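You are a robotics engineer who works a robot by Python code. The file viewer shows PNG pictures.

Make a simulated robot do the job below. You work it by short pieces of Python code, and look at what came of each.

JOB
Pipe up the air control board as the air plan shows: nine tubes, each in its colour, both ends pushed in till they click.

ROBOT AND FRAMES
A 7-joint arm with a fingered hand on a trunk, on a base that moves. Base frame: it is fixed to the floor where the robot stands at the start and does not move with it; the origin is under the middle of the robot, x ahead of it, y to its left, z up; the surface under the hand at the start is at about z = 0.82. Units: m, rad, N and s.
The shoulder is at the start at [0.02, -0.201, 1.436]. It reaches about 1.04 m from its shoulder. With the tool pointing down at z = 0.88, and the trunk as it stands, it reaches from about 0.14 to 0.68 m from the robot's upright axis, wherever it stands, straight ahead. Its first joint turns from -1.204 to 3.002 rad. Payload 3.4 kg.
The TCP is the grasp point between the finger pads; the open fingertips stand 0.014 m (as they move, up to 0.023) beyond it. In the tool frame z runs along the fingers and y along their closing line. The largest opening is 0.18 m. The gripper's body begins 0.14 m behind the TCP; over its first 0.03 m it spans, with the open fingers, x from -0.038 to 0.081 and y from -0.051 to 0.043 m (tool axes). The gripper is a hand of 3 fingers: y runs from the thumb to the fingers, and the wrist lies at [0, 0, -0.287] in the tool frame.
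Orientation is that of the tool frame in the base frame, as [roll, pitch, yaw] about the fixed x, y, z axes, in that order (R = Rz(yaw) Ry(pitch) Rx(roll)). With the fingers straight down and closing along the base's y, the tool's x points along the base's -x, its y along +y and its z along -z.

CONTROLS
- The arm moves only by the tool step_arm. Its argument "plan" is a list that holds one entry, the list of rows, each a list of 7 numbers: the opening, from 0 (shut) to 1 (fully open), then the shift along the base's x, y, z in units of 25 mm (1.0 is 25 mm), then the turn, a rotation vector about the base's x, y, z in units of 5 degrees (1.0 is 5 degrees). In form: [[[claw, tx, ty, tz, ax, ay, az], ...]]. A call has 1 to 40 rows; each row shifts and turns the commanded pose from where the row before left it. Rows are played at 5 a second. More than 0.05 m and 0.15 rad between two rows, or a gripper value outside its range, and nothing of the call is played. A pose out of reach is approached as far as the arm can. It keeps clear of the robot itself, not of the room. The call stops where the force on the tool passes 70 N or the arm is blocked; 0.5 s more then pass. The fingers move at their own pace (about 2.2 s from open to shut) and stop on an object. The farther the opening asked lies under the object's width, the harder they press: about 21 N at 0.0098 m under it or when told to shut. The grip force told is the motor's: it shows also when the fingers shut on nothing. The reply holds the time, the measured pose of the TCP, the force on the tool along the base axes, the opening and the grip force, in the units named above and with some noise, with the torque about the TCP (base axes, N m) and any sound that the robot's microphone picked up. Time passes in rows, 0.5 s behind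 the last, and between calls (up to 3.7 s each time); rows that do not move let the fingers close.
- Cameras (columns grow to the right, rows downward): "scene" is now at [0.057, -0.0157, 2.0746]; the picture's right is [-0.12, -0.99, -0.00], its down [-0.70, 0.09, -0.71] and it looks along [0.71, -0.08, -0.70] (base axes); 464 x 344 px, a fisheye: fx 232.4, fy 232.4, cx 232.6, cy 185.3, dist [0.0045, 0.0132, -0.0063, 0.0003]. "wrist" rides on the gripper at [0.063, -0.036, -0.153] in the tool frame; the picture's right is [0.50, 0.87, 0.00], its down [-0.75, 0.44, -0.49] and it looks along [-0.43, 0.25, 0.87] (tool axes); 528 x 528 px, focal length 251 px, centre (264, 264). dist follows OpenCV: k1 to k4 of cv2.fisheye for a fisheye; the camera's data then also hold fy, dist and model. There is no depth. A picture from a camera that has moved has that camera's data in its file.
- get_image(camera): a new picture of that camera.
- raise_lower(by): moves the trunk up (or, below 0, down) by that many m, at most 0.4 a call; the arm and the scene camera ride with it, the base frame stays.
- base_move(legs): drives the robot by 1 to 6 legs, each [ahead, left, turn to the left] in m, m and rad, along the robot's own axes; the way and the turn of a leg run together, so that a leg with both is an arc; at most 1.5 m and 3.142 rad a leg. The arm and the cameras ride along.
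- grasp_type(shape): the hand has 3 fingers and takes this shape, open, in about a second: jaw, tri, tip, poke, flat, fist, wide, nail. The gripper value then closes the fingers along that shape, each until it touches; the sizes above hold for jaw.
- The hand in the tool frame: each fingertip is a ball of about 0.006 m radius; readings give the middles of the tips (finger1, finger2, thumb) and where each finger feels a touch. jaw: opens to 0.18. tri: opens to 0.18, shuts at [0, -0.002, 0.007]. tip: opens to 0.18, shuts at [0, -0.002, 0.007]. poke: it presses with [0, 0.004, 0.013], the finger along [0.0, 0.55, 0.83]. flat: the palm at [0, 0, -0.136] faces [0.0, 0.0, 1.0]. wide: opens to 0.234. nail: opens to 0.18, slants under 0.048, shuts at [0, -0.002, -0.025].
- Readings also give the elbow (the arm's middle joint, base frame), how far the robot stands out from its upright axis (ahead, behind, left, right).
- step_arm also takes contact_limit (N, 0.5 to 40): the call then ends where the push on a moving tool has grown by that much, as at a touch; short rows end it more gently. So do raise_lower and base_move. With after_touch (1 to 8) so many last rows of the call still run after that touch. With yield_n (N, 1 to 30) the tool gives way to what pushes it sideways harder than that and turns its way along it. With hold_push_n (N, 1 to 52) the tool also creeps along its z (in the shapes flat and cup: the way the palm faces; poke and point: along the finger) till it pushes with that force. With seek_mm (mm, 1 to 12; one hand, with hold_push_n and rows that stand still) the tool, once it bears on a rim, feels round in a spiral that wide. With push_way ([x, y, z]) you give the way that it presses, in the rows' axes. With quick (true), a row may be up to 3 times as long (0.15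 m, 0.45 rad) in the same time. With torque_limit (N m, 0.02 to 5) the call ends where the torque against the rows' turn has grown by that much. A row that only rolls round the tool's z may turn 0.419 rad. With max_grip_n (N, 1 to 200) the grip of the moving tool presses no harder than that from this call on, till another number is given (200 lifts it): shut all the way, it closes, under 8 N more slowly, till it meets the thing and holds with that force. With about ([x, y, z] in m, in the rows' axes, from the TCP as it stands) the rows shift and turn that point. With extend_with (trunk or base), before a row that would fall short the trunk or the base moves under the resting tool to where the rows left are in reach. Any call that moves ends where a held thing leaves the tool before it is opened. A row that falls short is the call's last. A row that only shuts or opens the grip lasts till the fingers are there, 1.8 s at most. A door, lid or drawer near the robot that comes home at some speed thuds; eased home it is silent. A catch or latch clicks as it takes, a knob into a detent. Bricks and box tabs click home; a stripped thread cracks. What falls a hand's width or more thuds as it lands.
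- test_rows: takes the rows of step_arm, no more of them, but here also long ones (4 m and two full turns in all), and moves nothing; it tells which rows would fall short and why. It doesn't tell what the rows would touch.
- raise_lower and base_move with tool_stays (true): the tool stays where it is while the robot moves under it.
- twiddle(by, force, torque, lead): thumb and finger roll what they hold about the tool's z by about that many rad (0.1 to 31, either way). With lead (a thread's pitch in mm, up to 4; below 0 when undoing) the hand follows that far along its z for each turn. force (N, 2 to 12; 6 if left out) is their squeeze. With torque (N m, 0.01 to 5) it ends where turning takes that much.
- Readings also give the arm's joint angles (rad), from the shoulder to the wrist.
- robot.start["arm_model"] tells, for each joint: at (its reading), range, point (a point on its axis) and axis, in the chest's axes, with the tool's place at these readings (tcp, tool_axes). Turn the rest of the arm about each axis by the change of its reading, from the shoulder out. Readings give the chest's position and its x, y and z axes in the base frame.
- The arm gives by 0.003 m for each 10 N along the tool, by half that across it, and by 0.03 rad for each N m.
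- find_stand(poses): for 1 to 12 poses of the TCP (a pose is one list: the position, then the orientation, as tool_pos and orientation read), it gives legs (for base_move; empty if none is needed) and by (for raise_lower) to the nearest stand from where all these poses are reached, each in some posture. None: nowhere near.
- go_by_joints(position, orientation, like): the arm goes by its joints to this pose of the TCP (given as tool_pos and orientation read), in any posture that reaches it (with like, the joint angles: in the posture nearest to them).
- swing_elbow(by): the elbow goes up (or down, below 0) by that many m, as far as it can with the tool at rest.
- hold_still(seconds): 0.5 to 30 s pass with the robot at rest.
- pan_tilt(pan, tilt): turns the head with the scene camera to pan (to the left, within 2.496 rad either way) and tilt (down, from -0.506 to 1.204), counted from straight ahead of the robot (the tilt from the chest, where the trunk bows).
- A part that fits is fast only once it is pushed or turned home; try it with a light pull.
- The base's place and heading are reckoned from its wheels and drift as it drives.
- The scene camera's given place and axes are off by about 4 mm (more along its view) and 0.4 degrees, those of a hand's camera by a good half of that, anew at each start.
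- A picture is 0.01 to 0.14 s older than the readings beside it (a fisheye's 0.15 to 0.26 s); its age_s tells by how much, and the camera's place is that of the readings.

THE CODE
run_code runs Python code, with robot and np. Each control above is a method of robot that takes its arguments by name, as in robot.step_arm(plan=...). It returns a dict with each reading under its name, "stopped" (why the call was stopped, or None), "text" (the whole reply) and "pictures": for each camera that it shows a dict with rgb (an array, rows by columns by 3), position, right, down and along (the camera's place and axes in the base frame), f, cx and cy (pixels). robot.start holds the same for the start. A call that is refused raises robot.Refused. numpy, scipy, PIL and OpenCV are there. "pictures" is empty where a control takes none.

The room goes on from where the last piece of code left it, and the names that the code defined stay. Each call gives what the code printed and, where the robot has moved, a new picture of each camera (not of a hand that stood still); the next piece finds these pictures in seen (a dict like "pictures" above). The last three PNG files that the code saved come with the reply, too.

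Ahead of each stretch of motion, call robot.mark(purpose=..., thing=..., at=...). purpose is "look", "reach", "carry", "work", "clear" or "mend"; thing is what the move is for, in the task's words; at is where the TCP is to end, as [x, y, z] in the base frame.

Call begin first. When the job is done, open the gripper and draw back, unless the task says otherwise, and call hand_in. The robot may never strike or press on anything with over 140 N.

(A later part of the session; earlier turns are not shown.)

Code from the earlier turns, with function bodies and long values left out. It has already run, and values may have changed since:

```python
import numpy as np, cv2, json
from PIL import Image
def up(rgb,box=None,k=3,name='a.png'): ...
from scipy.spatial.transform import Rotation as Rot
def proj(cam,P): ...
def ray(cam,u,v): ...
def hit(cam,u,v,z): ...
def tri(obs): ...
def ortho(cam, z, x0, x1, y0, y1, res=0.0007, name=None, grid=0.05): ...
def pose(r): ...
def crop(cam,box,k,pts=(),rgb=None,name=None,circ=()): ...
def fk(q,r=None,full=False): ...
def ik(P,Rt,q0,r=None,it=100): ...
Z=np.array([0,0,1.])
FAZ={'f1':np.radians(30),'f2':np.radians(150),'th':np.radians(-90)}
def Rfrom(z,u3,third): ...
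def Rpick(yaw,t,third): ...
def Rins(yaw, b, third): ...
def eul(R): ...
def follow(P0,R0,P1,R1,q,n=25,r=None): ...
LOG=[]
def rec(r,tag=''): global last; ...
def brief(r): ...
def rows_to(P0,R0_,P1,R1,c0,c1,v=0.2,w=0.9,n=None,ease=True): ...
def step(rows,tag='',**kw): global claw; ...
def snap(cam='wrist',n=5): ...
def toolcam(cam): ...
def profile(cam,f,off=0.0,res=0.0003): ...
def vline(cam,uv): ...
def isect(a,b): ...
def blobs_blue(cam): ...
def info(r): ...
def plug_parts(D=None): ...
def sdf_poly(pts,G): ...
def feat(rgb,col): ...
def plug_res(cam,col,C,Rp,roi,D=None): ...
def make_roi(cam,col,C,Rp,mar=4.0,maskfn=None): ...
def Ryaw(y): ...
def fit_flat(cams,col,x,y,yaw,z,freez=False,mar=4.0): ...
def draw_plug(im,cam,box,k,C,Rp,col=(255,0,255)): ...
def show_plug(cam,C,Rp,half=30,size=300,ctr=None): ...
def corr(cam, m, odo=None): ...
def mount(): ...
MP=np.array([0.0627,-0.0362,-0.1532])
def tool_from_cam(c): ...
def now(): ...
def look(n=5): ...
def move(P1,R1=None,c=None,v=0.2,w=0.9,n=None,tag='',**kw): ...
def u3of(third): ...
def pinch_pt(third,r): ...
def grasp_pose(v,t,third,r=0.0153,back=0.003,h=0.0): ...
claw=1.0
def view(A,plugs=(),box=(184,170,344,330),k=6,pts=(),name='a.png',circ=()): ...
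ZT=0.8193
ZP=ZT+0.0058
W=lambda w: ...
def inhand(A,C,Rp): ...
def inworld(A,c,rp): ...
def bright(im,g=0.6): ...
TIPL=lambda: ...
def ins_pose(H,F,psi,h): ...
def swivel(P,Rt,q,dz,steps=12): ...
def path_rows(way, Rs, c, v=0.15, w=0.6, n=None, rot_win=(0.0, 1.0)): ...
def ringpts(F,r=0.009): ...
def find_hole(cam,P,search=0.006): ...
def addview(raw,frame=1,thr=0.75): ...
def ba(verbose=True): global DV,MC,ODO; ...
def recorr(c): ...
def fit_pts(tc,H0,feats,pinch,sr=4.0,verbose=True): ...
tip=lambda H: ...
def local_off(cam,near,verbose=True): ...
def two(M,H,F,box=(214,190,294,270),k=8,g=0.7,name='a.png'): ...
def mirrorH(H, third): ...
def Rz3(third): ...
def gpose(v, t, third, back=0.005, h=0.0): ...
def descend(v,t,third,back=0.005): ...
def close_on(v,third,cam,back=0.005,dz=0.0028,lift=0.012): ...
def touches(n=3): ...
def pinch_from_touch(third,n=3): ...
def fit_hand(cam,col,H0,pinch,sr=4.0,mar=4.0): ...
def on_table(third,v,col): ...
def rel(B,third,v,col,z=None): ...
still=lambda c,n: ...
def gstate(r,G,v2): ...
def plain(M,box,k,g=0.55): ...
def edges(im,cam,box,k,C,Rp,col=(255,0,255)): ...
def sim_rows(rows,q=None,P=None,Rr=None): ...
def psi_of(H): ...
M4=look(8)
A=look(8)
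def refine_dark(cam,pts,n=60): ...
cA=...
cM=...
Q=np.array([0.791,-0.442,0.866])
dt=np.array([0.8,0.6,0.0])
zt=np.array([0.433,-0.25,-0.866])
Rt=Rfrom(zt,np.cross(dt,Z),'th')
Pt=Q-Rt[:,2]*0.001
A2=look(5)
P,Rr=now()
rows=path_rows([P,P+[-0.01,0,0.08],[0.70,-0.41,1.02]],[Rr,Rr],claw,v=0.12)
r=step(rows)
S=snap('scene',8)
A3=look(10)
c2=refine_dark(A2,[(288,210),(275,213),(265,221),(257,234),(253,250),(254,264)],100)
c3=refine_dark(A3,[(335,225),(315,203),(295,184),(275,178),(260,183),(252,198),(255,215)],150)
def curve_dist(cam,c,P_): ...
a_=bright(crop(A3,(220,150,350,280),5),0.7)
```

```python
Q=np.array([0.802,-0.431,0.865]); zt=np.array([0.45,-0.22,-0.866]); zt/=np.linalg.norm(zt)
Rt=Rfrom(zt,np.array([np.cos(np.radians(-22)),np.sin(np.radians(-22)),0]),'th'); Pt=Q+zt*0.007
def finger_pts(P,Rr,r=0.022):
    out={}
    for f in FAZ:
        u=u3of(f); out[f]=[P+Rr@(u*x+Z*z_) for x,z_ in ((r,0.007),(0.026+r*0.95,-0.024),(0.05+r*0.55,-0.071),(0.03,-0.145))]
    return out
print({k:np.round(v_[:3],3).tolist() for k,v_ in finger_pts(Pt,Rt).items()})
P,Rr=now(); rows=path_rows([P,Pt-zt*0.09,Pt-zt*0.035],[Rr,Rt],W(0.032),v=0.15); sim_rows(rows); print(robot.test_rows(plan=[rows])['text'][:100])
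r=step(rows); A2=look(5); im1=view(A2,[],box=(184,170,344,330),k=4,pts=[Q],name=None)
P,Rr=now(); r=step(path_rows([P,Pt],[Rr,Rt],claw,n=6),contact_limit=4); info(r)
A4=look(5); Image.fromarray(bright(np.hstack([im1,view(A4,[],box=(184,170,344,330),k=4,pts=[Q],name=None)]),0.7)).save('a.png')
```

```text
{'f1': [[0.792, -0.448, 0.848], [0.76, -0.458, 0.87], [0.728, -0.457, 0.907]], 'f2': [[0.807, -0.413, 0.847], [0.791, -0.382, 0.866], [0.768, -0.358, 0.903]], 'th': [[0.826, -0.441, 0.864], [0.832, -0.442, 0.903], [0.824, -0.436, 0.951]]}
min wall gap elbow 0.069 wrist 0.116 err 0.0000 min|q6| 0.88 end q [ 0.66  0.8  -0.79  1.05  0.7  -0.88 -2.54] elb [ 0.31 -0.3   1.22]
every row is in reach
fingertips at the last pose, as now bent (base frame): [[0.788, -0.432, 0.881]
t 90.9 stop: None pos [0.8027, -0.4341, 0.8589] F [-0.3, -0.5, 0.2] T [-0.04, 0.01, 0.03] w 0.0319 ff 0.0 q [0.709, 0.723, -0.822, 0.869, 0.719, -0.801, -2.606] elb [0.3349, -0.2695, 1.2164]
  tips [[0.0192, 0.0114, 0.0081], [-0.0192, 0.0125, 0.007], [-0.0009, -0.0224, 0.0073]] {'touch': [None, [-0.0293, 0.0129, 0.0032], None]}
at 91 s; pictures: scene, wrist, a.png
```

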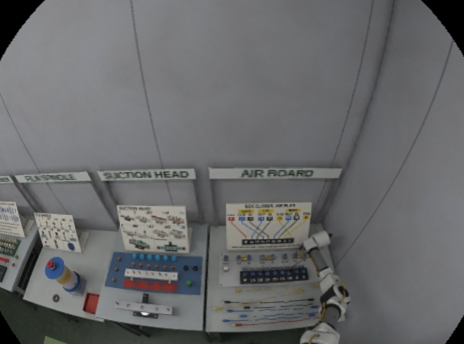

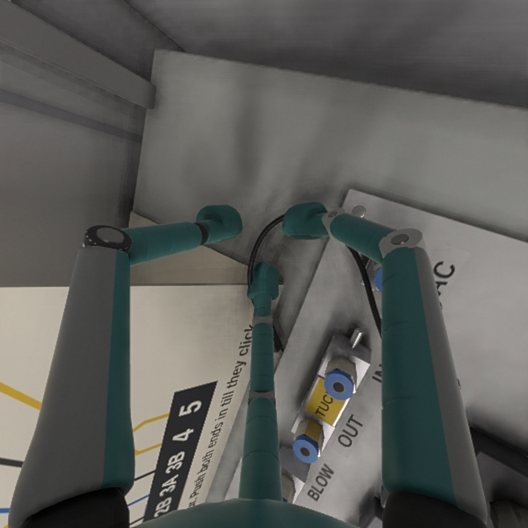

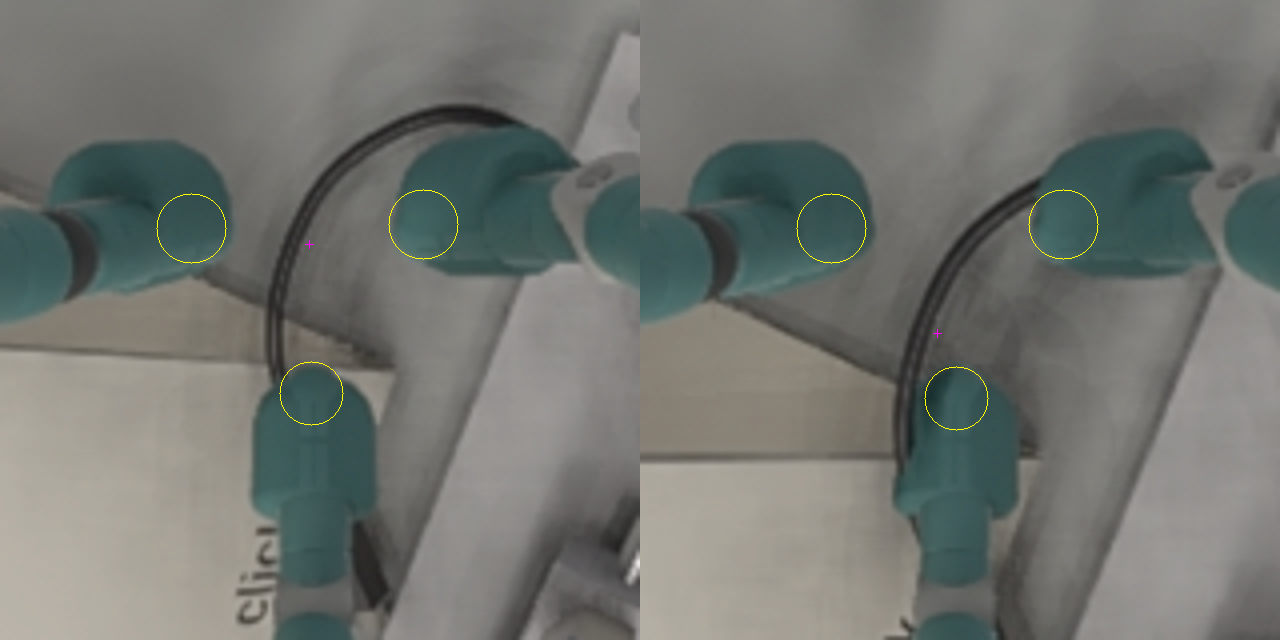

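```python
sh=(np.array([-0.001,-0.004,-0.006]))/0.025
r=step([[claw,*(sh/2),0,0,0]]*2+still(claw,1),contact_limit=4); info(r)
r=step(still(0.0,4),max_grip_n=10); info(r)
A4=look(5); Image.fromarray(bright(view(A4,[],box=(184,170,344,330),k=4,name=None),0.7)).save('a.png')
```

```text
t 91.8 stop: None pos [0.8025, -0.4378, 0.8536] F [-0.1, 1.3, 1.0] T [0.01, -0.01, 0.0] w 0.0318 ff 0.1 q [0.716, 0.71, -0.827, 0.834, 0.73, -0.78, -2.627] elb [0.3384, -0.2674, 1.2159]
  tips [[0.0192, 0.0114, 0.0081], [-0.0185, 0.0103, 0.007], [-0.0009, -0.0224, 0.0073]] {}
t 94.0 stop: None pos [0.8023, -0.4382, 0.8534] F [1.0, 0.3, -0.7] T [-0.01, -0.04, -0.01] w 0.0001 ff 9.9 q [0.716, 0.71, -0.827, 0.834, 0.73, -0.78, -2.625] elb [0.3384, -0.2674, 1.2159]
  tips [[0.0032, 0.0026, 0.0093], [-0.0039, 0.0021, 0.0078], [0.0, -0.0073, 0.0081]] {'mean force': [0.07, 0.1, -0.09]}
at 94 s; pictures: scene, wrist, a.png
```

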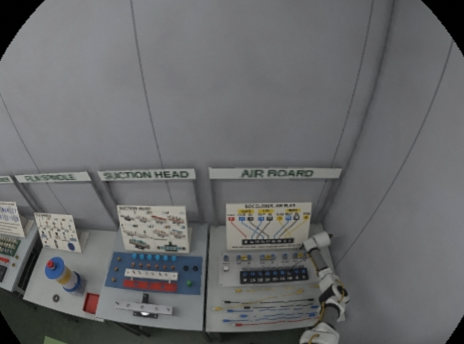

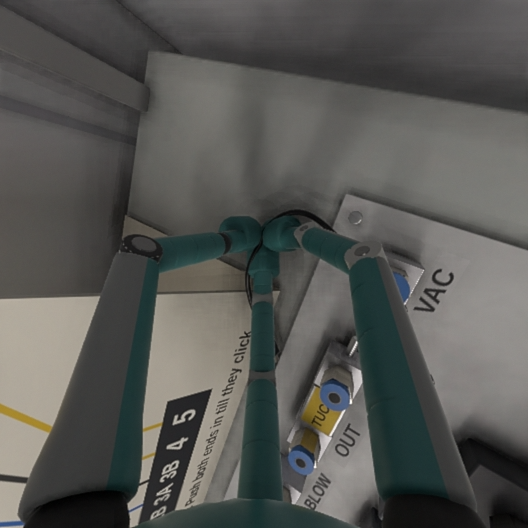

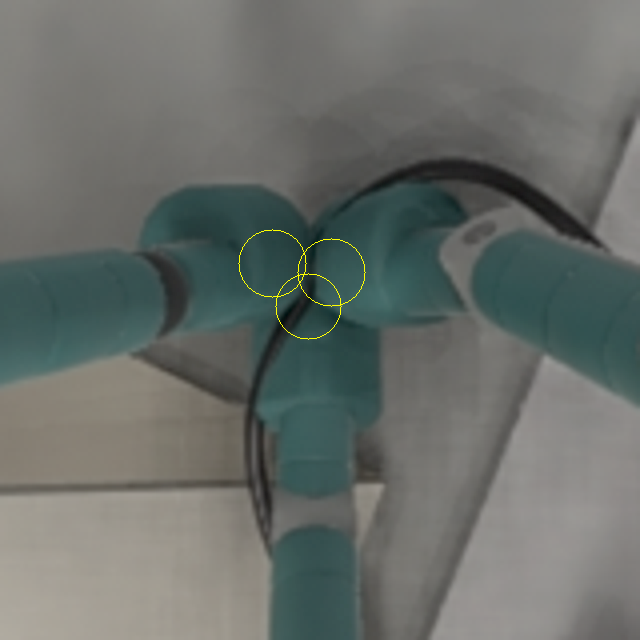

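```python
P,Rr=now(); R1=Rfrom(np.array([0.45,-0.25,-0.86]),np.array([np.cos(np.radians(-70)),np.sin(np.radians(-70)),0]),'th')
rows=path_rows([P,P+[-0.01,0,0.09],[0.71,-0.41,1.01]],[Rr,R1],claw,v=0.12,rot_win=(0.3,1)); sim_rows(rows)
r=step(rows); info(r); S=snap('scene',8); up(S['rgb'],(250,215,350,300),7,'b.png')
```

```text
min wall gap elbow 0.075 wrist 0.107 err 0.0002 min|q6| 0.79 end q [ 0.33  1.01 -0.41  1.67  0.64 -1.23 -1.48] elb [ 0.22 -0.36  1.24]
t 97.4 stop: None pos [0.7097, -0.4103, 1.0121] F [0.0, 0.3, -0.9] T [0.02, -0.01, -0.01] w 0.0001 ff 10.5 q [0.307, 1.009, -0.386, 1.689, 0.628, -1.239, -1.485] elb [0.2131, -0.3535, 1.238]
  tips [[0.0032, 0.0026, 0.0093], [-0.0024, 0.0021, 0.0071], [0.0004, -0.0059, 0.0067]] {}
at 98 s; pictures: scene, wrist, b.png
```

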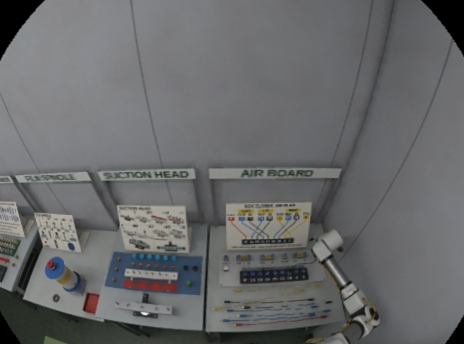

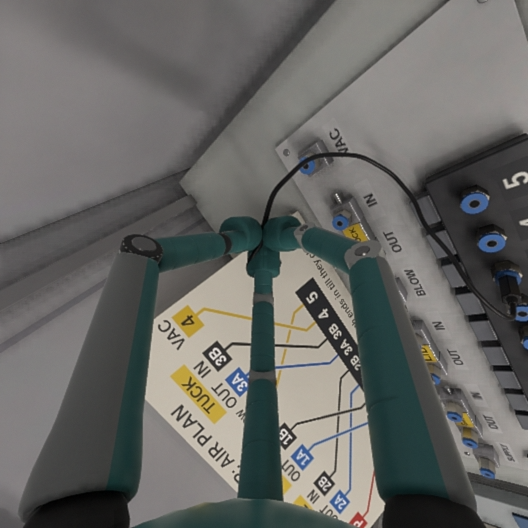

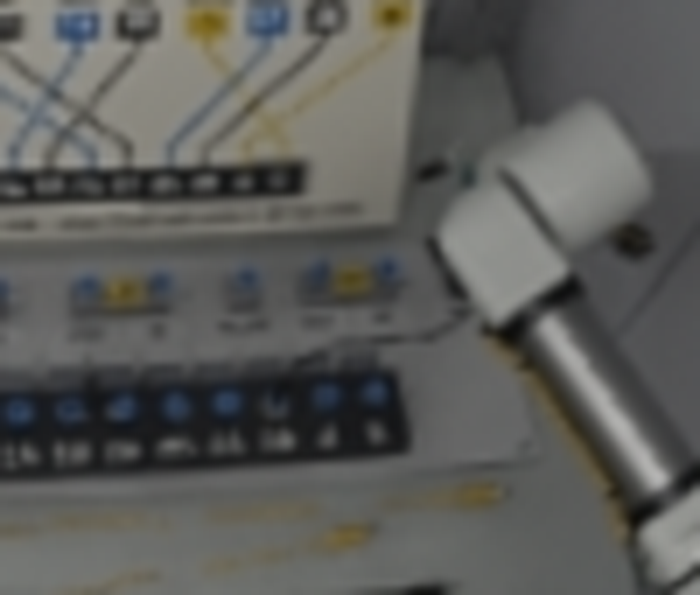

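```python
P,Rr=now(); R1=Rfrom(np.array([0.5,-0.05,-0.86]),np.array([np.cos(np.radians(-2)),np.sin(np.radians(-2)),0]),'th'); T1=np.array([0.545,-0.065,0.94])
rows=path_rows([P,[0.72,-0.28,1.13],[0.64,-0.06,1.12],T1],[Rr,R1],claw,v=0.16); o=sim_rows(rows); print(np.round([x[0][6] for x in o],1)); print(robot.test_rows(plan=[rows])['text'][:200])
```

```text
min wall gap elbow 0.071 wrist 0.141 err 0.0000 min|q6| 1.26 end q [ 0.2   0.98 -1.01  2.31  0.13 -1.35 -1.9 ] elb [ 0.18 -0.34  1.2 ]
[-1.5 -1.5 -1.5 -1.6 -1.6 -1.6 -1.6 -1.6 -1.6 -1.7 -1.7 -1.7 -1.7 -1.8
 -1.8 -1.8 -1.8 -1.9 -1.9 -1.9]
every row is in reach
fingertips at the last pose, as now bent (base frame): [[0.545, -0.069, 0.929], [0.546, -0.064, 0.93], [0.552, -0.066, 0.935]]
at 98 s; pictures: scene, wrist
```

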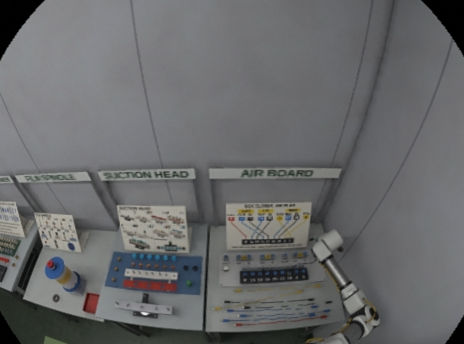

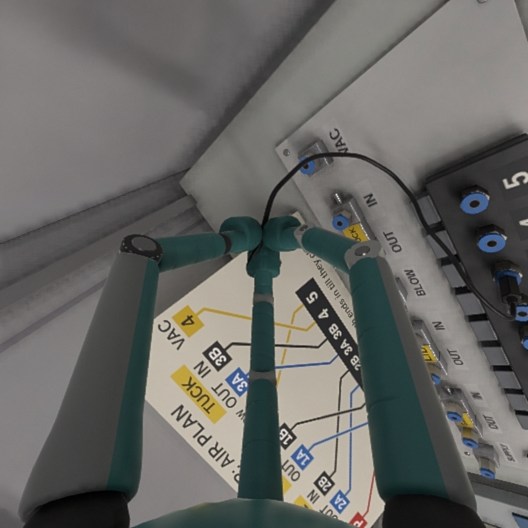

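```python
robot.mark(purpose='mend',thing='black tube, lay the end down to grip it again',at=[0.545,-0.065,0.85])
r=step(rows); info(r); A=look(5); S=snap('scene',8); up(S['rgb'],(205,235,325,325),7,'b.png')
```

```text
t 103.0 stop: None pos [0.5444, -0.0683, 0.9373] F [-0.6, 0.5, -0.1] T [0.01, -0.01, -0.02] w 0.0001 ff 9.5 q [0.194, 0.983, -1.012, 2.307, 0.129, -1.344, -1.895] elb [0.1831, -0.3397, 1.2064]
  tips [[0.0032, 0.0026, 0.0093], [-0.0028, 0.002, 0.0077], [0.0004, -0.0059, 0.0067]] {}
at 103 s; pictures: scene, wrist, b.png
```

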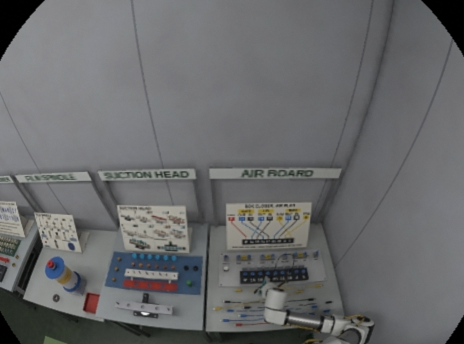

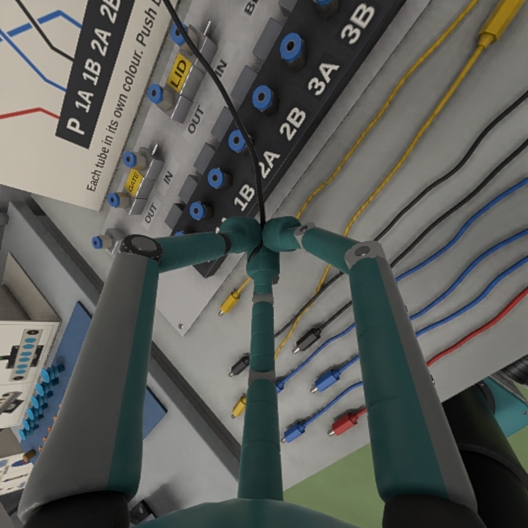

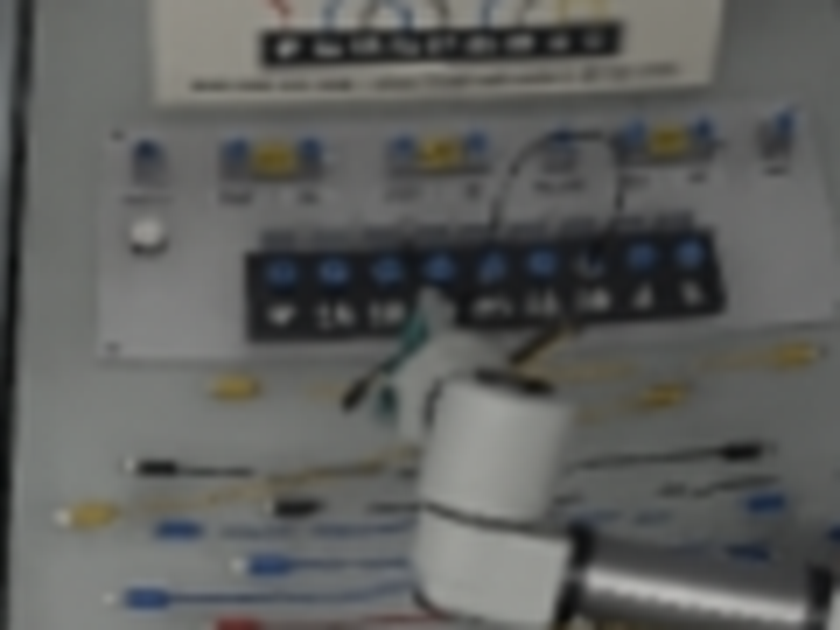

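```python
rr=ray(S,255.7,291.1); n_=A['right']; t=((A['position']-S['position'])@n_)/(rr@n_); Pp=S['position']+t*rr; print(Pp,proj(A,Pp))
print(hit(S,205+235/7,235+388/7,ZP),'y1 left is at 0.579,0.066')
P,Rr=now(); R1=Ryaw(np.radians(-18))@Rr; T1=np.array([0.552,-0.068,0.848])
print({k:np.round(v_[:3],3).tolist() for k,v_ in finger_pts(T1,R1,0.02).items()})
rows=path_rows([P,T1+[0,-0.01,0.03],T1],[Rr,R1],claw,v=0.08); sim_rows(rows)
r=step(rows); info(r); A=look(4)
r=step(still(W(0.036),3)+[[W(0.036),-0.1,0,0.4,0,0,0],[W(0.036),-0.2,0,0.8,0,0,0]]); info(r)
A2=look(5); S=snap('scene',8); up(S['rgb'],(205,235,325,325),7,'b.png')
```

```text
[ 0.56407918 -0.02361537  0.84617954] [264.         257.94038856]
[0.58860406 0.06626439 0.8251    ] y1 left is at 0.579,0.066
{'f1': [[0.541, -0.083, 0.838], [0.509, -0.093, 0.859], [0.476, -0.095, 0.896]], 'f2': [[0.553, -0.05, 0.836], [0.536, -0.02, 0.856], [0.512, 0.004, 0.892]], 'th': [[0.572, -0.075, 0.852], [0.578, -0.076, 0.891], [0.569, -0.071, 0.94]]}
min wall gap elbow 0.090 wrist 0.400 err 0.0002 min|q6| 1.34 end q [ 0.15  0.75 -1.03  2.01 -0.03 -1.39 -1.67] elb [ 0.18 -0.28  1.14]
t 105.3 stop: None pos [0.5505, -0.0673, 0.8487] F [0.6, 0.3, 0.3] T [-0.01, -0.04, -0.01] w 0.0001 ff 9.9 q [0.147, 0.742, -1.025, 2.025, -0.038, -1.417, -1.672] elb [0.1802, -0.2737, 1.1401]
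  tips [[0.0032, 0.0026, 0.0093], [-0.0018, 0.0028, 0.0079], [0.0004, -0.0059, 0.0067]] {}
t 107.4 stop: None pos [0.542, -0.0692, 0.8768] F [0.1, -0.1, 0.1] T [0.02, 0.01, 0.0] w 0.0373 ff 0.0 q [0.143, 0.775, -1.012, 2.115, -0.017, -1.478, -1.676] elb [0.1775, -0.2825, 1.1495]
  tips [[0.0208, 0.0124, 0.0072], [-0.0209, 0.0124, 0.0069], [0.0001, -0.025, 0.0067]] {}
at 107 s; pictures: scene, wrist, b.png
```

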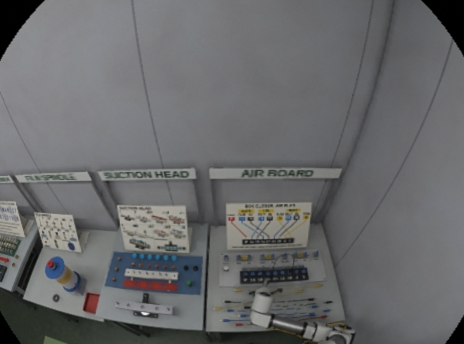

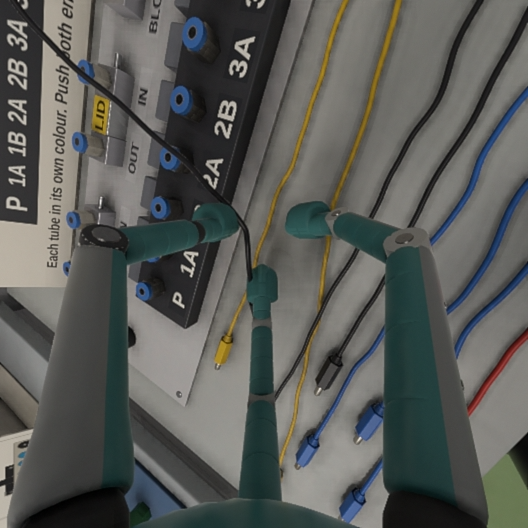

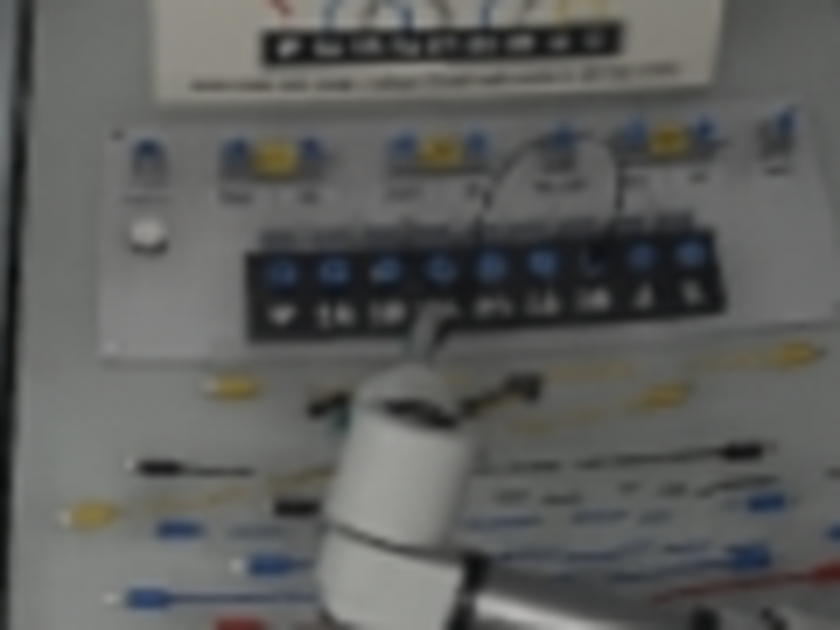

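```python
print(hit(S,251.9,293,ZP)-[0.009,0,0])
vv=np.array([0.556,0.0,np.radians(108),ZP])
Pg,Rg=grasp_pose(vv,38,'f1',r=0.02); Pg=Pg+Rg[:,2]*0.03
camdir=Rg@(MP/np.linalg.norm(MP)); T1=Pg+camdir*0.05+Z*0.02
robot.mark(purpose='reach',thing='black tube, left end',at=Pg.tolist())
P,Rr=now(); Pm=np.array([0.52,-0.05,0.945]); Rm=Rot.from_rotvec(Rot.from_matrix(Rg@Rr.T).as_rotvec()*0.6).as_matrix()@Rr
rows=path_rows([P,P+[-0.02,0,0.04],Pm],[Rr,Rm],W(0.09),v=0.2,w=0.7); sim_rows(rows); r=step(rows)
r=rec(robot.grasp_type(shape='nail')); claw=1.0
r=step([[W(0.026),0,0,0,0,0,0]]+path_rows([now()[0],T1],[now()[1],Rg],W(0.026),n=10)); info(r)
A=look(8); v,e=fit_flat([A],'black',*vv[:3],ZP,mar=5); print(v,np.degrees(v[2]),e)
im=view(A,[(v[[0,1,3]],Ryaw(v[2]))],box=(184,170,344,330),k=633/160,name=None); pr=profile(A,'f1',0.006)
Image.fromarray(np.hstack([im[:633],pr[:633]])).save('a.png')
```

```text
[ 0.55402209 -0.00346654  0.8251    ]
min wall gap elbow 0.147 wrist 0.381 err 0.0002 min|q6| 1.51 end q [ 0.31  0.59 -0.49  2.02  0.94 -1.98 -0.87] elb [ 0.24 -0.24  1.13]
t 116.1 stop: None pos [0.5364, -0.0098, 0.8765] F [0.4, 0.2, 0.7] T [0.0, 0.0, 0.01] w 0.0256 ff 0.1 q [0.279, 0.665, -0.466, 1.695, 1.367, -1.552, -0.379] elb [0.23, -0.2623, 1.1433]
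  tips [[0.0169, 0.0092, -0.025], [-0.0166, 0.0098, -0.0232], [-0.0011, -0.0191, -0.0257]] {}
[ 0.54458413 -0.01849875  1.08034663  0.8251    ] 61.89930207791815 0.4623931063940587
at 116 s; pictures: scene, wrist, a.png
```

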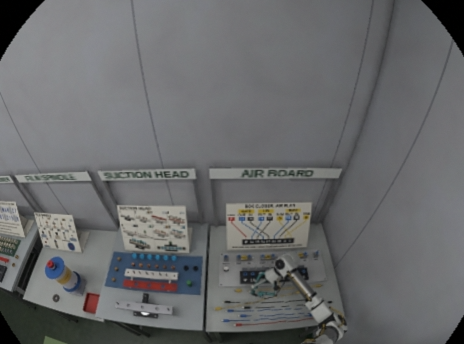

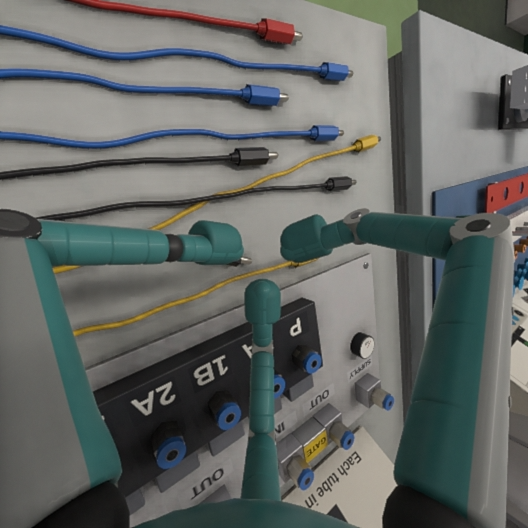

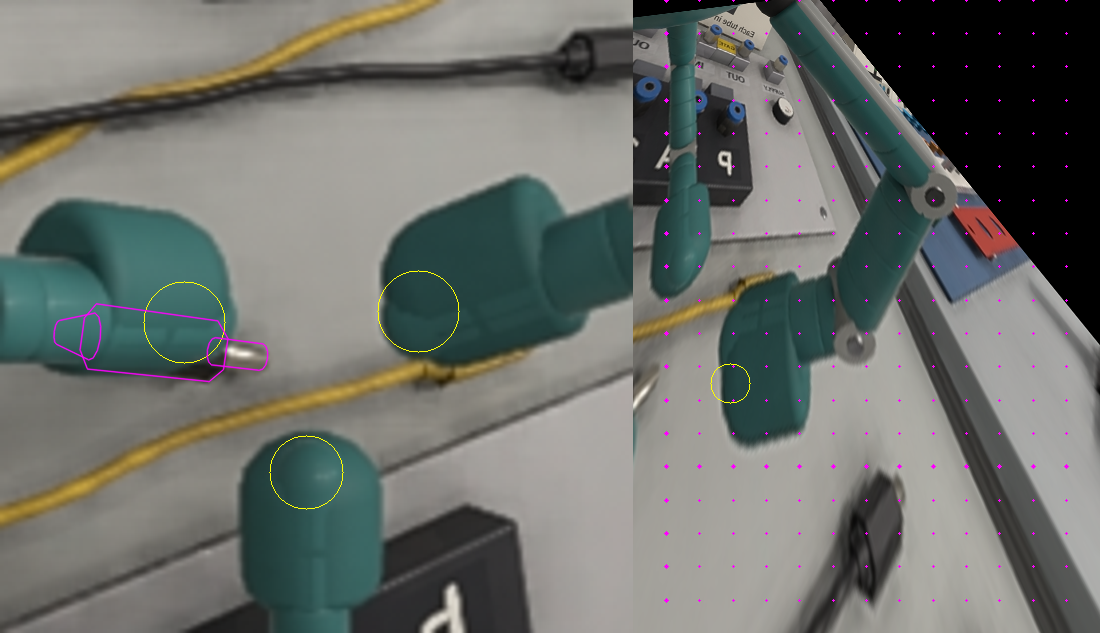

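```python
S=snap('scene',12); a_=bright(crop(S,(235,245,310,320),9),0.8); b_=bright(cv2.resize(A['rgb'],(675,675),interpolation=cv2.INTER_CUBIC),0.7); Image.fromarray(np.hstack([a_,b_])).save('a.png')
```

```text
at 116 s; pictures: a.png
```

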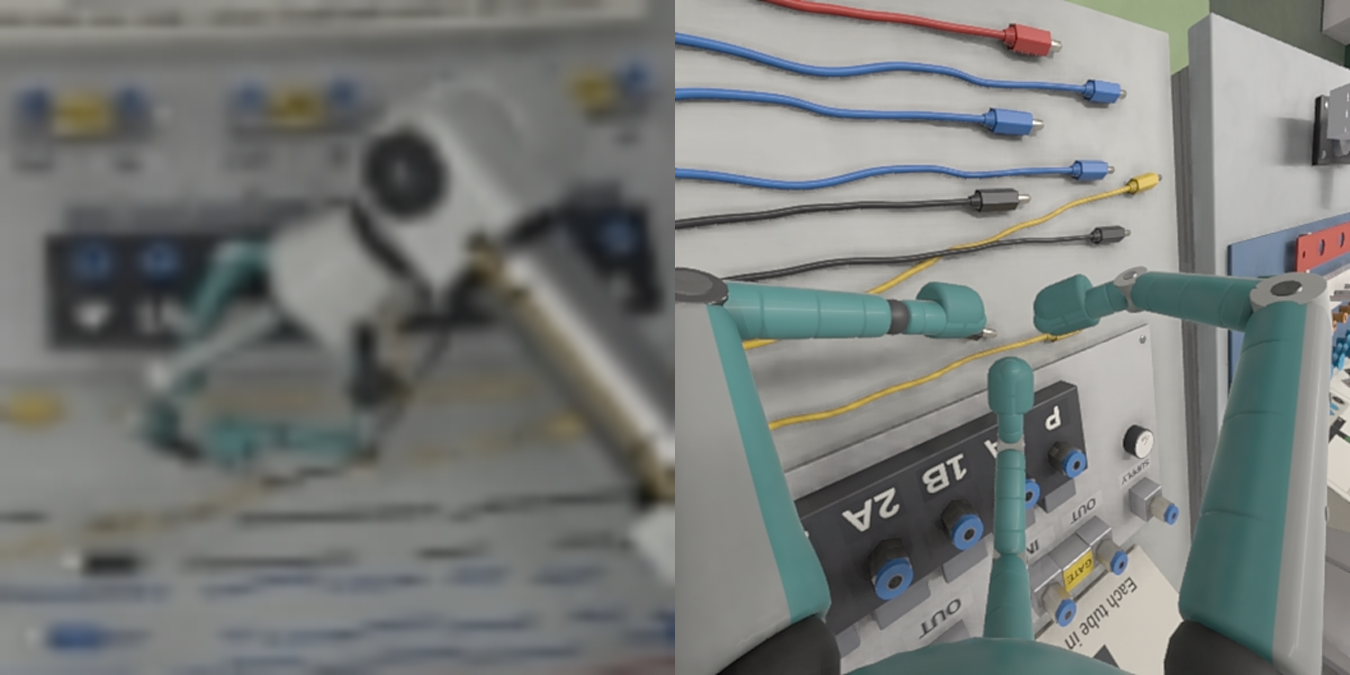

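```python
P,Rr=now(); R1=Rpick(np.radians(80),50,'f1'); T1=np.array([0.535,-0.04,0.935])
rows=path_rows([P,P+[0,0,0.04],T1],[Rr,R1],W(0.06),v=0.15,w=0.6); sim_rows(rows); r=step(rows)
r=rec(robot.grasp_type(shape='tip')); claw=1.0
A=look(8); ortho(A,ZP,0.40,0.70,-0.25,0.15,0.0004,'a.png'); S=snap('scene',8); up(S['rgb'],(205,235,325,325),6,'b.png')
```

```text
min wall gap elbow 0.125 wrist 0.204 err 0.0000 min|q6| 1.29 end q [-0.07  0.76 -0.1   1.9   1.53 -1.29 -0.12] elb [ 0.13 -0.3   1.15]
at 119 s; pictures: scene, wrist, a.png, b.png
```

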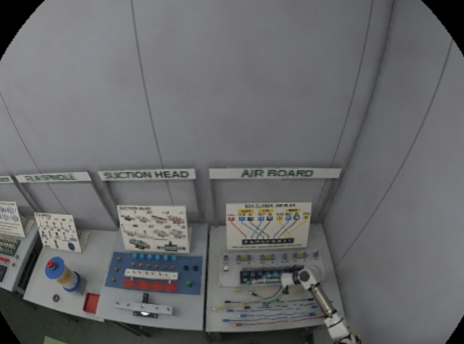

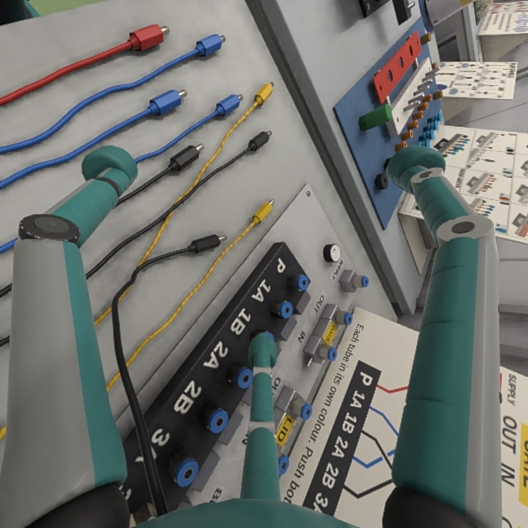

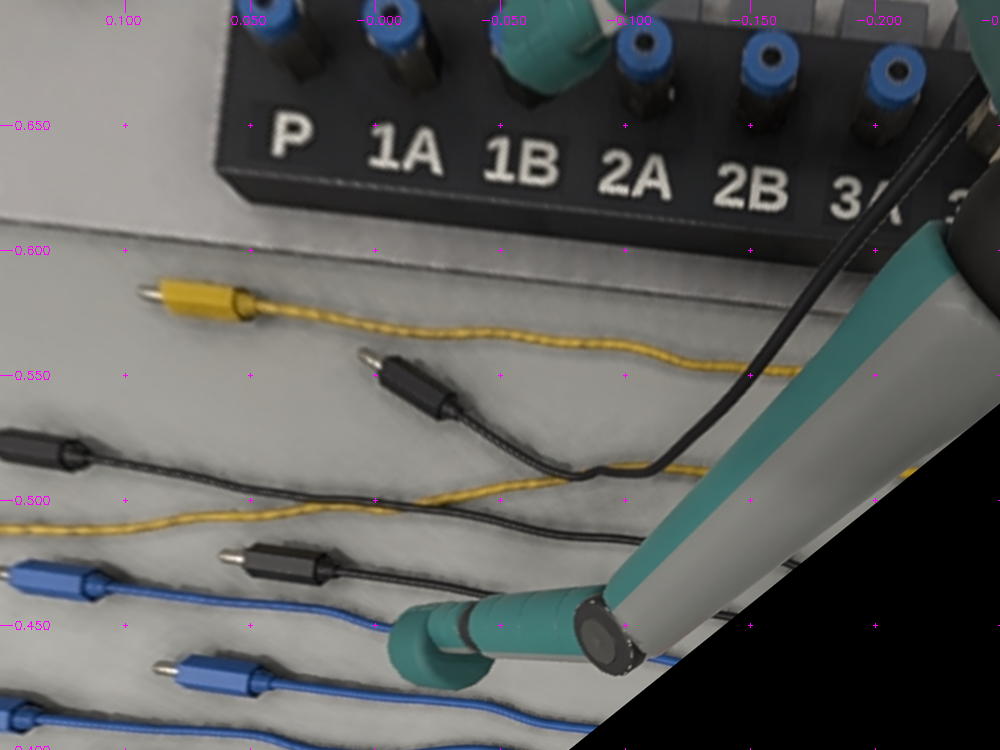

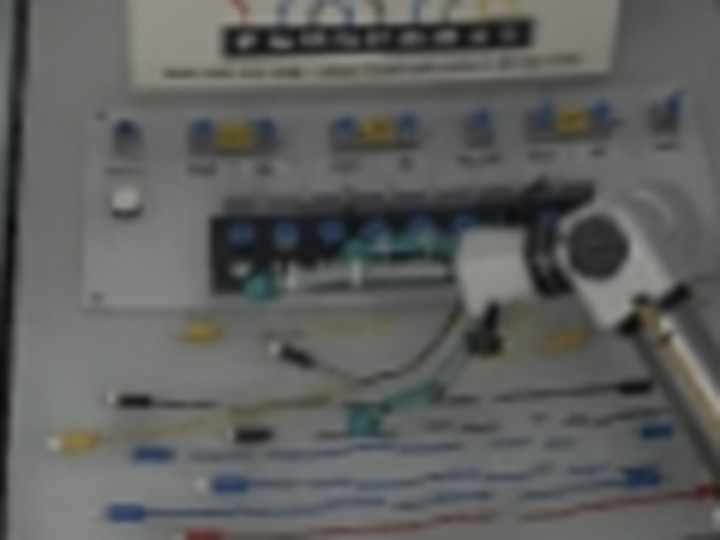

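```python
def pair(third): return [i for i in range(3) if i!=['f1','f2','th'].index(third)]
def gpose2(v,t,third,w=0.024,along=-0.006,h=0.0):
    a=np.array([np.cos(v[2]),np.sin(v[2]),0]); Rt=Rpick(v[2],t,third); r=w/2+0.0062; tr=np.radians(t)
    drop=0.0037*0.866*np.sin(tr)+0.0075*np.cos(tr)
    return np.array([v[0],v[1],ZT+drop+h])+a*along-Rt@pinch_pt(third,r),Rt
def go_standoff(v,t,third,w=0.024,h=0.014,via=None,n=None,vmax=0.18,wmax=0.7,rot_win=(0,0.9)):
    Pg,Rg=gpose2(v,t,third,w,h=h); P,Rr=now()
    rows=path_rows([P]+(via or [])+[Pg+[0,0,0.035],Pg],[Rr,Rg],W(w),v=vmax,w=wmax,n=n,rot_win=rot_win); sim_rows(rows); r=step(rows); return r
def touch_down(v,t,third,col,along=-0.006):
    B=look(6); v2,T=rel(B,third,v,col); a=np.array([np.cos(v2[2]),np.sin(v2[2]),0]); b=np.cross(Z,a); m=T[pair(third)].mean(0)
    sh=(-b*m[1]+a*(along-m[0]))/0.025; rv=np.degrees(Rot.from_matrix(Rpick(v2[2],t,third)@B['tool'][1].T).as_rotvec())/5
    h=m[2]-0.002; k=max(1,int(np.ceil(max(np.abs(rv).max()/0.8,np.linalg.norm(sh)*0.025/0.005))))
    rows=[[claw,*(sh/k+[0,0,-min(0.003,max(h-0.009,0))/k/0.025]),*(rv/k)]]*k+[[claw,0,0,-0.0025/0.025,0,0,0]]*int(np.ceil((h+0.008)/0.0025))
    r=step(rows,contact_limit=2.5); info(r)
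    B2=look(6); v3,T=rel(B2,third,v2,col); return B,v2,B2,v3,T
v,e=fit_flat([A],'black',0.545,-0.015,np.radians(58),ZP); print(v,np.degrees(v[2]),e)
robot.mark(purpose='reach',thing='black tube, left end',at=gpose2(v,50,'f1')[0].tolist())
r=go_standoff(v,50,'f1',n=13); info(r)
B=look(6); v2,T=rel(B,'f1',v,'black'); view(B,[(v2[[0,1,3]],Ryaw(v2[2]))],box=(204,195,304,295),k=6);
```

```text
[ 0.54472681 -0.01792625  1.02308122  0.8251    ] 58.61823592683096 0.45088376403403674
min wall gap elbow 0.127 wrist 0.209 err 0.0002 min|q6| 0.97 end q [-0.25  0.57 -0.11  1.91  1.2  -0.97  0.07] elb [ 0.07 -0.24  1.11]
t 121.8 stop: None pos [0.5426, -0.0278, 0.8502] F [0.7, -0.1, -1.0] T [-0.04, -0.03, 0.03] w 0.0236 ff 0.1 q [-0.258, 0.565, -0.103, 1.92, 1.192, -0.97, 0.068] elb [0.0648, -0.2375, 1.1118]
  tips [[0.0149, 0.0089, 0.0077], [-0.0142, 0.009, 0.0069], [0.0004, -0.0185, 0.0066]] {}
plug [ 0.5467 -0.018 ] 57.2 e 0.61 tips(al,lat,up) mm [[9.6, -1.7, 34.0], [-6.9, -16.8, 15.3], [-8.5, 14.3, 14.6]]
at 122 s; pictures: scene, wrist, a.png
```

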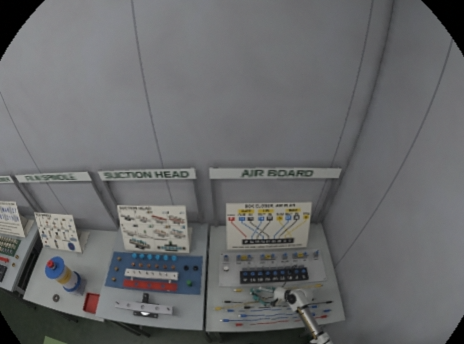

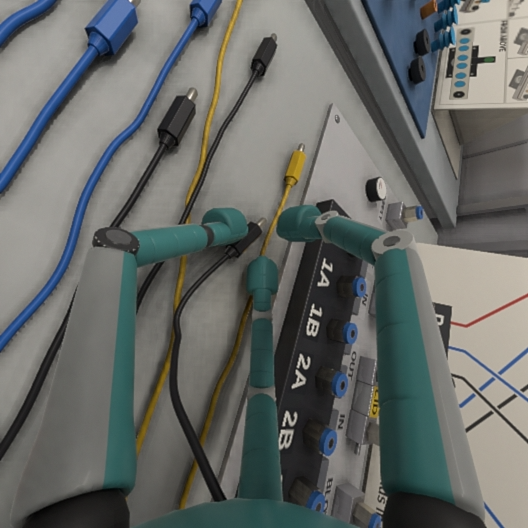

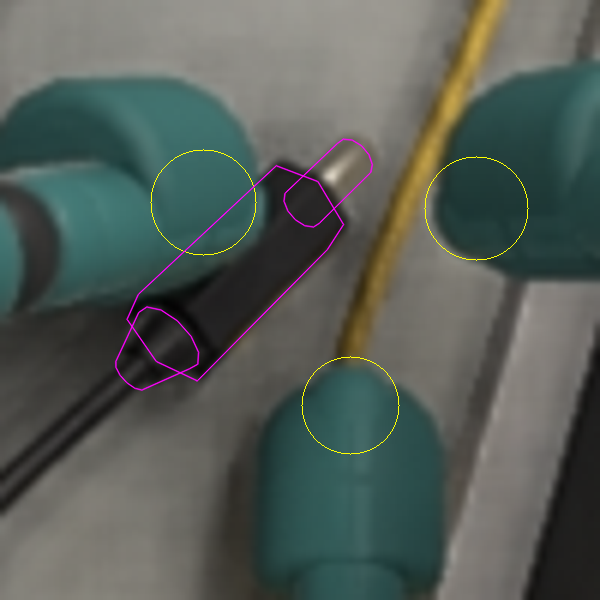

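```python
B,v2,B2,v3,T=touch_down(v2,50,'f1','black')
view(B2,[(v3[[0,1,3]],Ryaw(v3[2]))],box=(204,195,304,295),k=6);
```

```text
plug [ 0.5467 -0.018 ] 57.3 e 0.61 tips(al,lat,up) mm [[9.5, -1.7, 34.0], [-6.9, -16.8, 15.3], [-8.6, 14.3, 14.6]]
t 123.7 stop: stopped in row 7: the force on the tool changed by as much as was asked; the commanded pose now lies on the row's line, as far along as the tool got pos [0.5428, -0.0248, 0.8401] F [-0.3, -0.8, -0.2] T [-0.01, -0.01, -0.01] w 0.0235 ff 0.1 q [-0.258, 0.548, -0.108, 1.89, 1.192, -0.948, 0.054] elb [0.0653, -0.2312, 1.1073]
  tips [[0.0149, 0.0089, 0.0077], [-0.0142, 0.009, 0.0069], [0.0004, -0.0185, 0.0066]] {'stopped in row 7': "the force on the tool changed by as much as was asked; the commanded pose now lies on the row's line, as far along as the tool got"}
plug [ 0.5452 -0.0184] 53.6 e 0.66 tips(al,lat,up) mm [[12.0, -0.0, 22.6], [-3.6, -15.7, 3.7], [-6.6, 15.3, 3.1]]
at 124 s; pictures: scene, wrist, a.png
```

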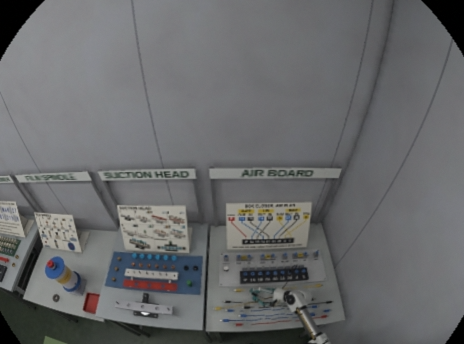

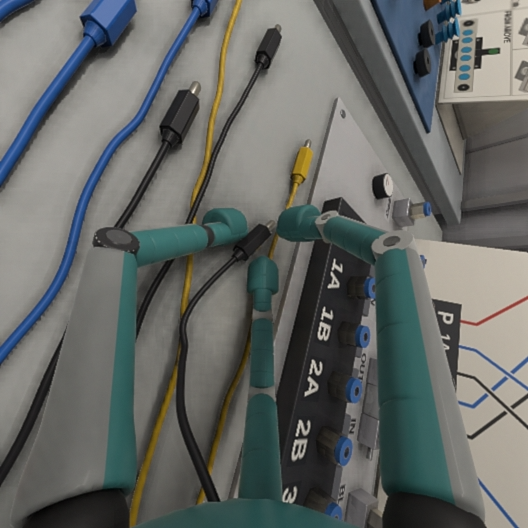

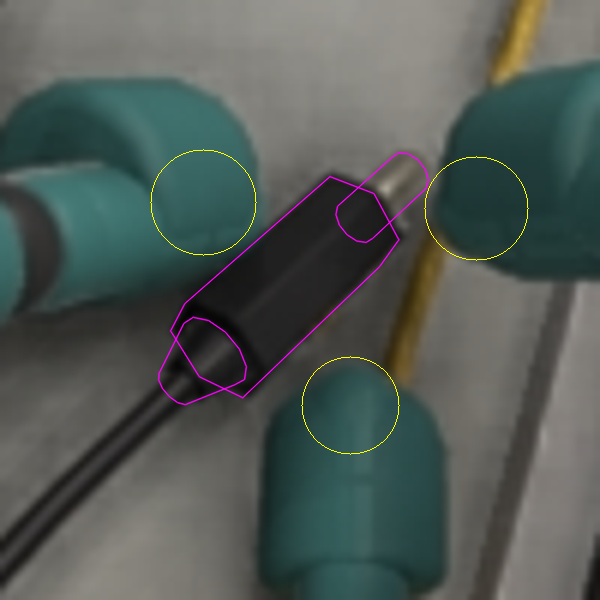

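```python
r=step(still(claw,4),hold_push_n=3,push_way=[0,0,-1]); info(r); B3=look(4); v4,T=rel(B3,'f1',v3,'black')
r=step(still(W(0.008),4),hold_push_n=3,push_way=[0,0,-1],max_grip_n=8); info(r)
G=look(8); gstate(r,G,v4)
Image.fromarray(bright(np.hstack([view(G,[],box=(222,200,302,280),k=8,name=None),view(G,[(v4[[0,1,3]],Ryaw(v4[2]))],box=(222,200,302,280),k=8,name=None)]),0.7)).save('a.png')
```

```text
t 124.8 stop: None pos [0.5423, -0.0247, 0.8399] F [-1.2, 0.4, 4.4] T [0.07, 0.03, 0.0] w 0.022 ff 0.0 q [-0.258, 0.548, -0.108, 1.89, 1.194, -0.946, 0.052] elb [0.0653, -0.2312, 1.1073]
  tips [[0.0149, 0.0089, 0.0077], [-0.0142, 0.009, 0.0069], [-0.0006, -0.0172, 0.0068]] {'mean force': [-0.37, -0.05, 1.95], 'touch': [None, None, [-0.0037, -0.0189, 0.0141]]}
plug [ 0.5467 -0.0187] 53.0 e 0.69 tips(al,lat,up) mm [[11.4, 1.0, 22.5], [-4.0, -14.9, 3.6], [-7.3, 14.4, 2.7]]
t 127.0 stop: None pos [0.5432, -0.0243, 0.839] F [-0.2, -1.2, 3.2] T [0.04, 0.02, -0.01] w 0.0098 ff 4.5 q [-0.258, 0.546, -0.11, 1.888, 1.194, -0.944, 0.049] elb [0.0641, -0.2282, 1.1085]
  tips [[0.0021, 0.0021, 0.0041], [-0.0063, 0.008, 0.0069], [-0.0001, -0.0089, 0.0061]] {'mean force': [-0.76, -0.3, 3.23], 'touch': [[0.0, 0.0005, 0.0087], [-0.0069, 0.0042, 0.0089], [-0.0029, -0.0066, 0.0071]]}
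  tips [[-1.6, 1.2, 12.0], [-1.5, -8.2, 6.8], [-5.4, 9.3, 5.0]] touch [[0.3, 1.6, 7.0], [-1.7, -5.2, 3.7], [-5.2, 5.9, 3.4]]
at 127 s; pictures: scene, wrist, a.png
```

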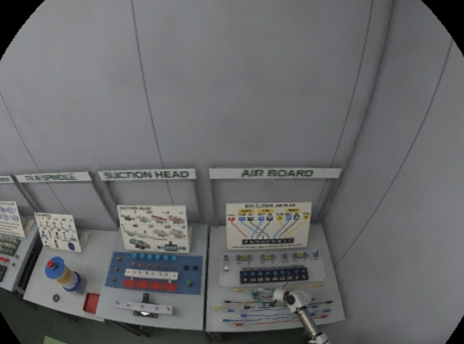

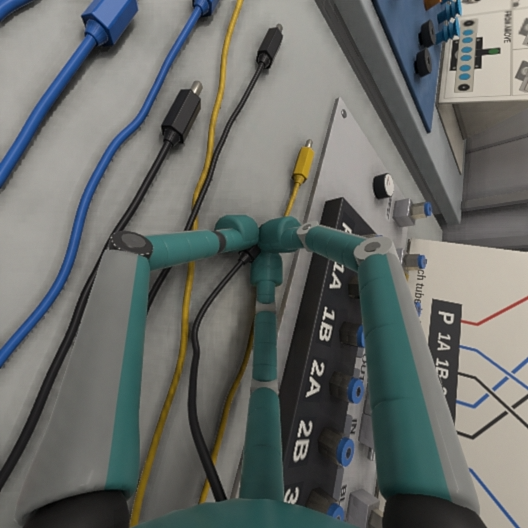

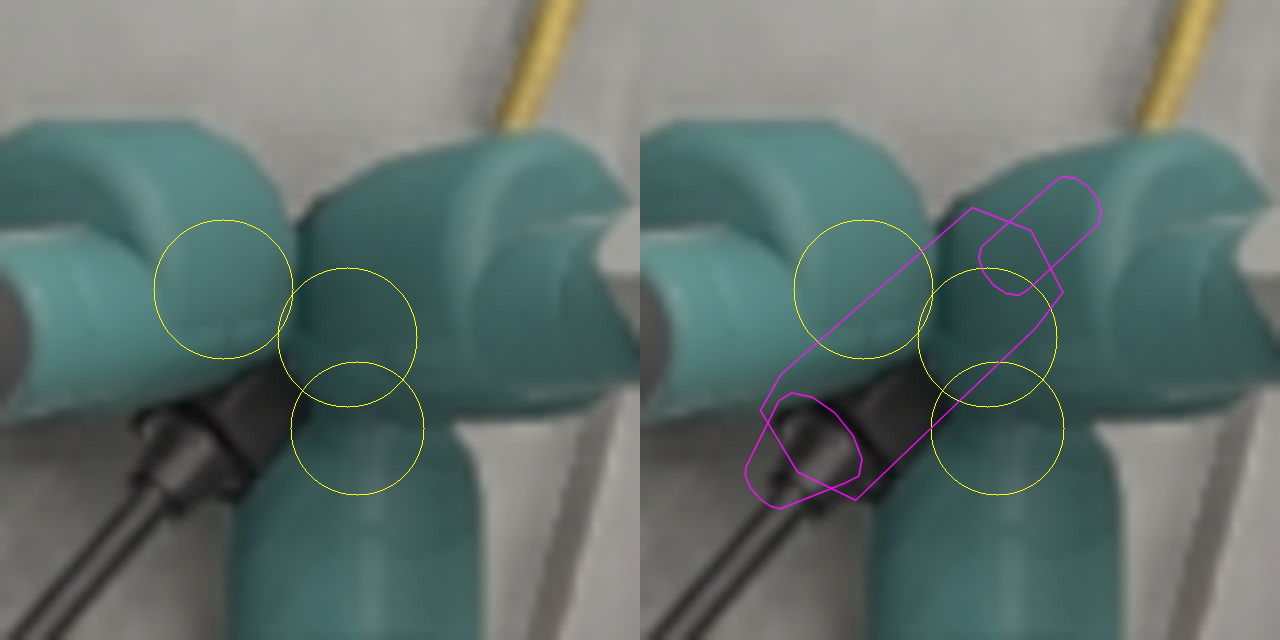

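```python
r=step(still(W(0.016),2)); info(r)
r=step(still(claw,5),hold_push_n=4,push_way=[0,0,-1]); info(r); B3=look(5); v4,T=rel(B3,'f1',v3,'black'); gstate(r,B3,v4)
im1=view(B3,[(v4[[0,1,3]],Ryaw(v4[2]))],box=(222,200,302,280),k=8,name=None)
r=step(still(W(0.0),4),max_grip_n=9); info(r)
G=look(8); gstate(r,G,v4)
Image.fromarray(bright(np.hstack([im1,view(G,[(v4[[0,1,3]],Ryaw(v4[2]))],box=(222,200,302,280),k=8,name=None)]),0.7)).save('a.png')
```

```text
t 128.3 stop: None pos [0.5435, -0.0242, 0.8386] F [1.6, 0.2, 3.2] T [0.0, -0.04, 0.02] w 0.0171 ff 0.0 q [-0.258, 0.546, -0.11, 1.887, 1.194, -0.944, 0.049] elb [0.0669, -0.2285, 1.1079]
  tips [[0.0128, 0.0079, 0.0068], [-0.0126, 0.0072, 0.0076], [-0.0006, -0.0139, 0.0066]] {'mean force': [0.18, -0.23, 2.7], 'touch': [None, [-0.0145, 0.0043, 0.0124], [-0.0035, -0.0149, 0.013]]}
t 129.9 stop: None pos [0.5434, -0.0243, 0.8385] F [-0.1, -0.5, 5.5] T [0.03, 0.04, -0.02] w 0.0163 ff 0.0 q [-0.257, 0.546, -0.11, 1.885, 1.196, -0.942, 0.047] elb [0.0669, -0.2285, 1.1079]
  tips [[0.0128, 0.0079, 0.0068], [-0.0125, 0.0072, 0.0071], [-0.0006, -0.0139, 0.0066]] {'mean force': [0.46, 0.04, 4.07], 'touch': [None, [-0.0105, 0.0013, 0.0086], [-0.0036, -0.0149, 0.0137]]}
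plug [ 0.5454 -0.0188] 56.3 e 0.71 tips(al,lat,up) mm [[9.2, 0.7, 19.1], [-4.4, -11.6, 1.8], [-5.5, 12.6, 1.9]]
  tips [[9.2, 0.7, 19.1], [-4.4, -11.6, 1.8], [-5.5, 12.6, 1.9]] touch [None, [-4.2, -5.5, -0.1], [-1.9, 12.0, -5.0]]
t 131.3 stop: None pos [0.5435, -0.0238, 0.8387] F [0.5, 1.1, 5.1] T [0.07, 0.03, 0.0] w 0.0116 ff 5.3 q [-0.257, 0.546, -0.11, 1.885, 1.197, -0.942, 0.045] elb [0.0669, -0.2285, 1.1079]
  tips [[0.0042, 0.0026, 0.0072], [-0.0071, 0.0068, 0.0057], [0.0005, -0.0123, 0.0059]] {'mean force': [-0.14, 0.17, 4.37], 'touch': [[0.0034, 0.0019, 0.0118], [-0.0069, 0.0017, 0.0069], [-0.0028, -0.0098, 0.0083]]}
  tips [[3.7, 1.0, 11.3], [-2.2, -8.5, 6.3], [-4.3, 11.8, 3.9]] touch [[6.6, 1.2, 7.5], [-2.8, -4.0, 3.7], [-3.4, 8.0, 1.1]]
at 131 s; pictures: scene, wrist, a.png
```

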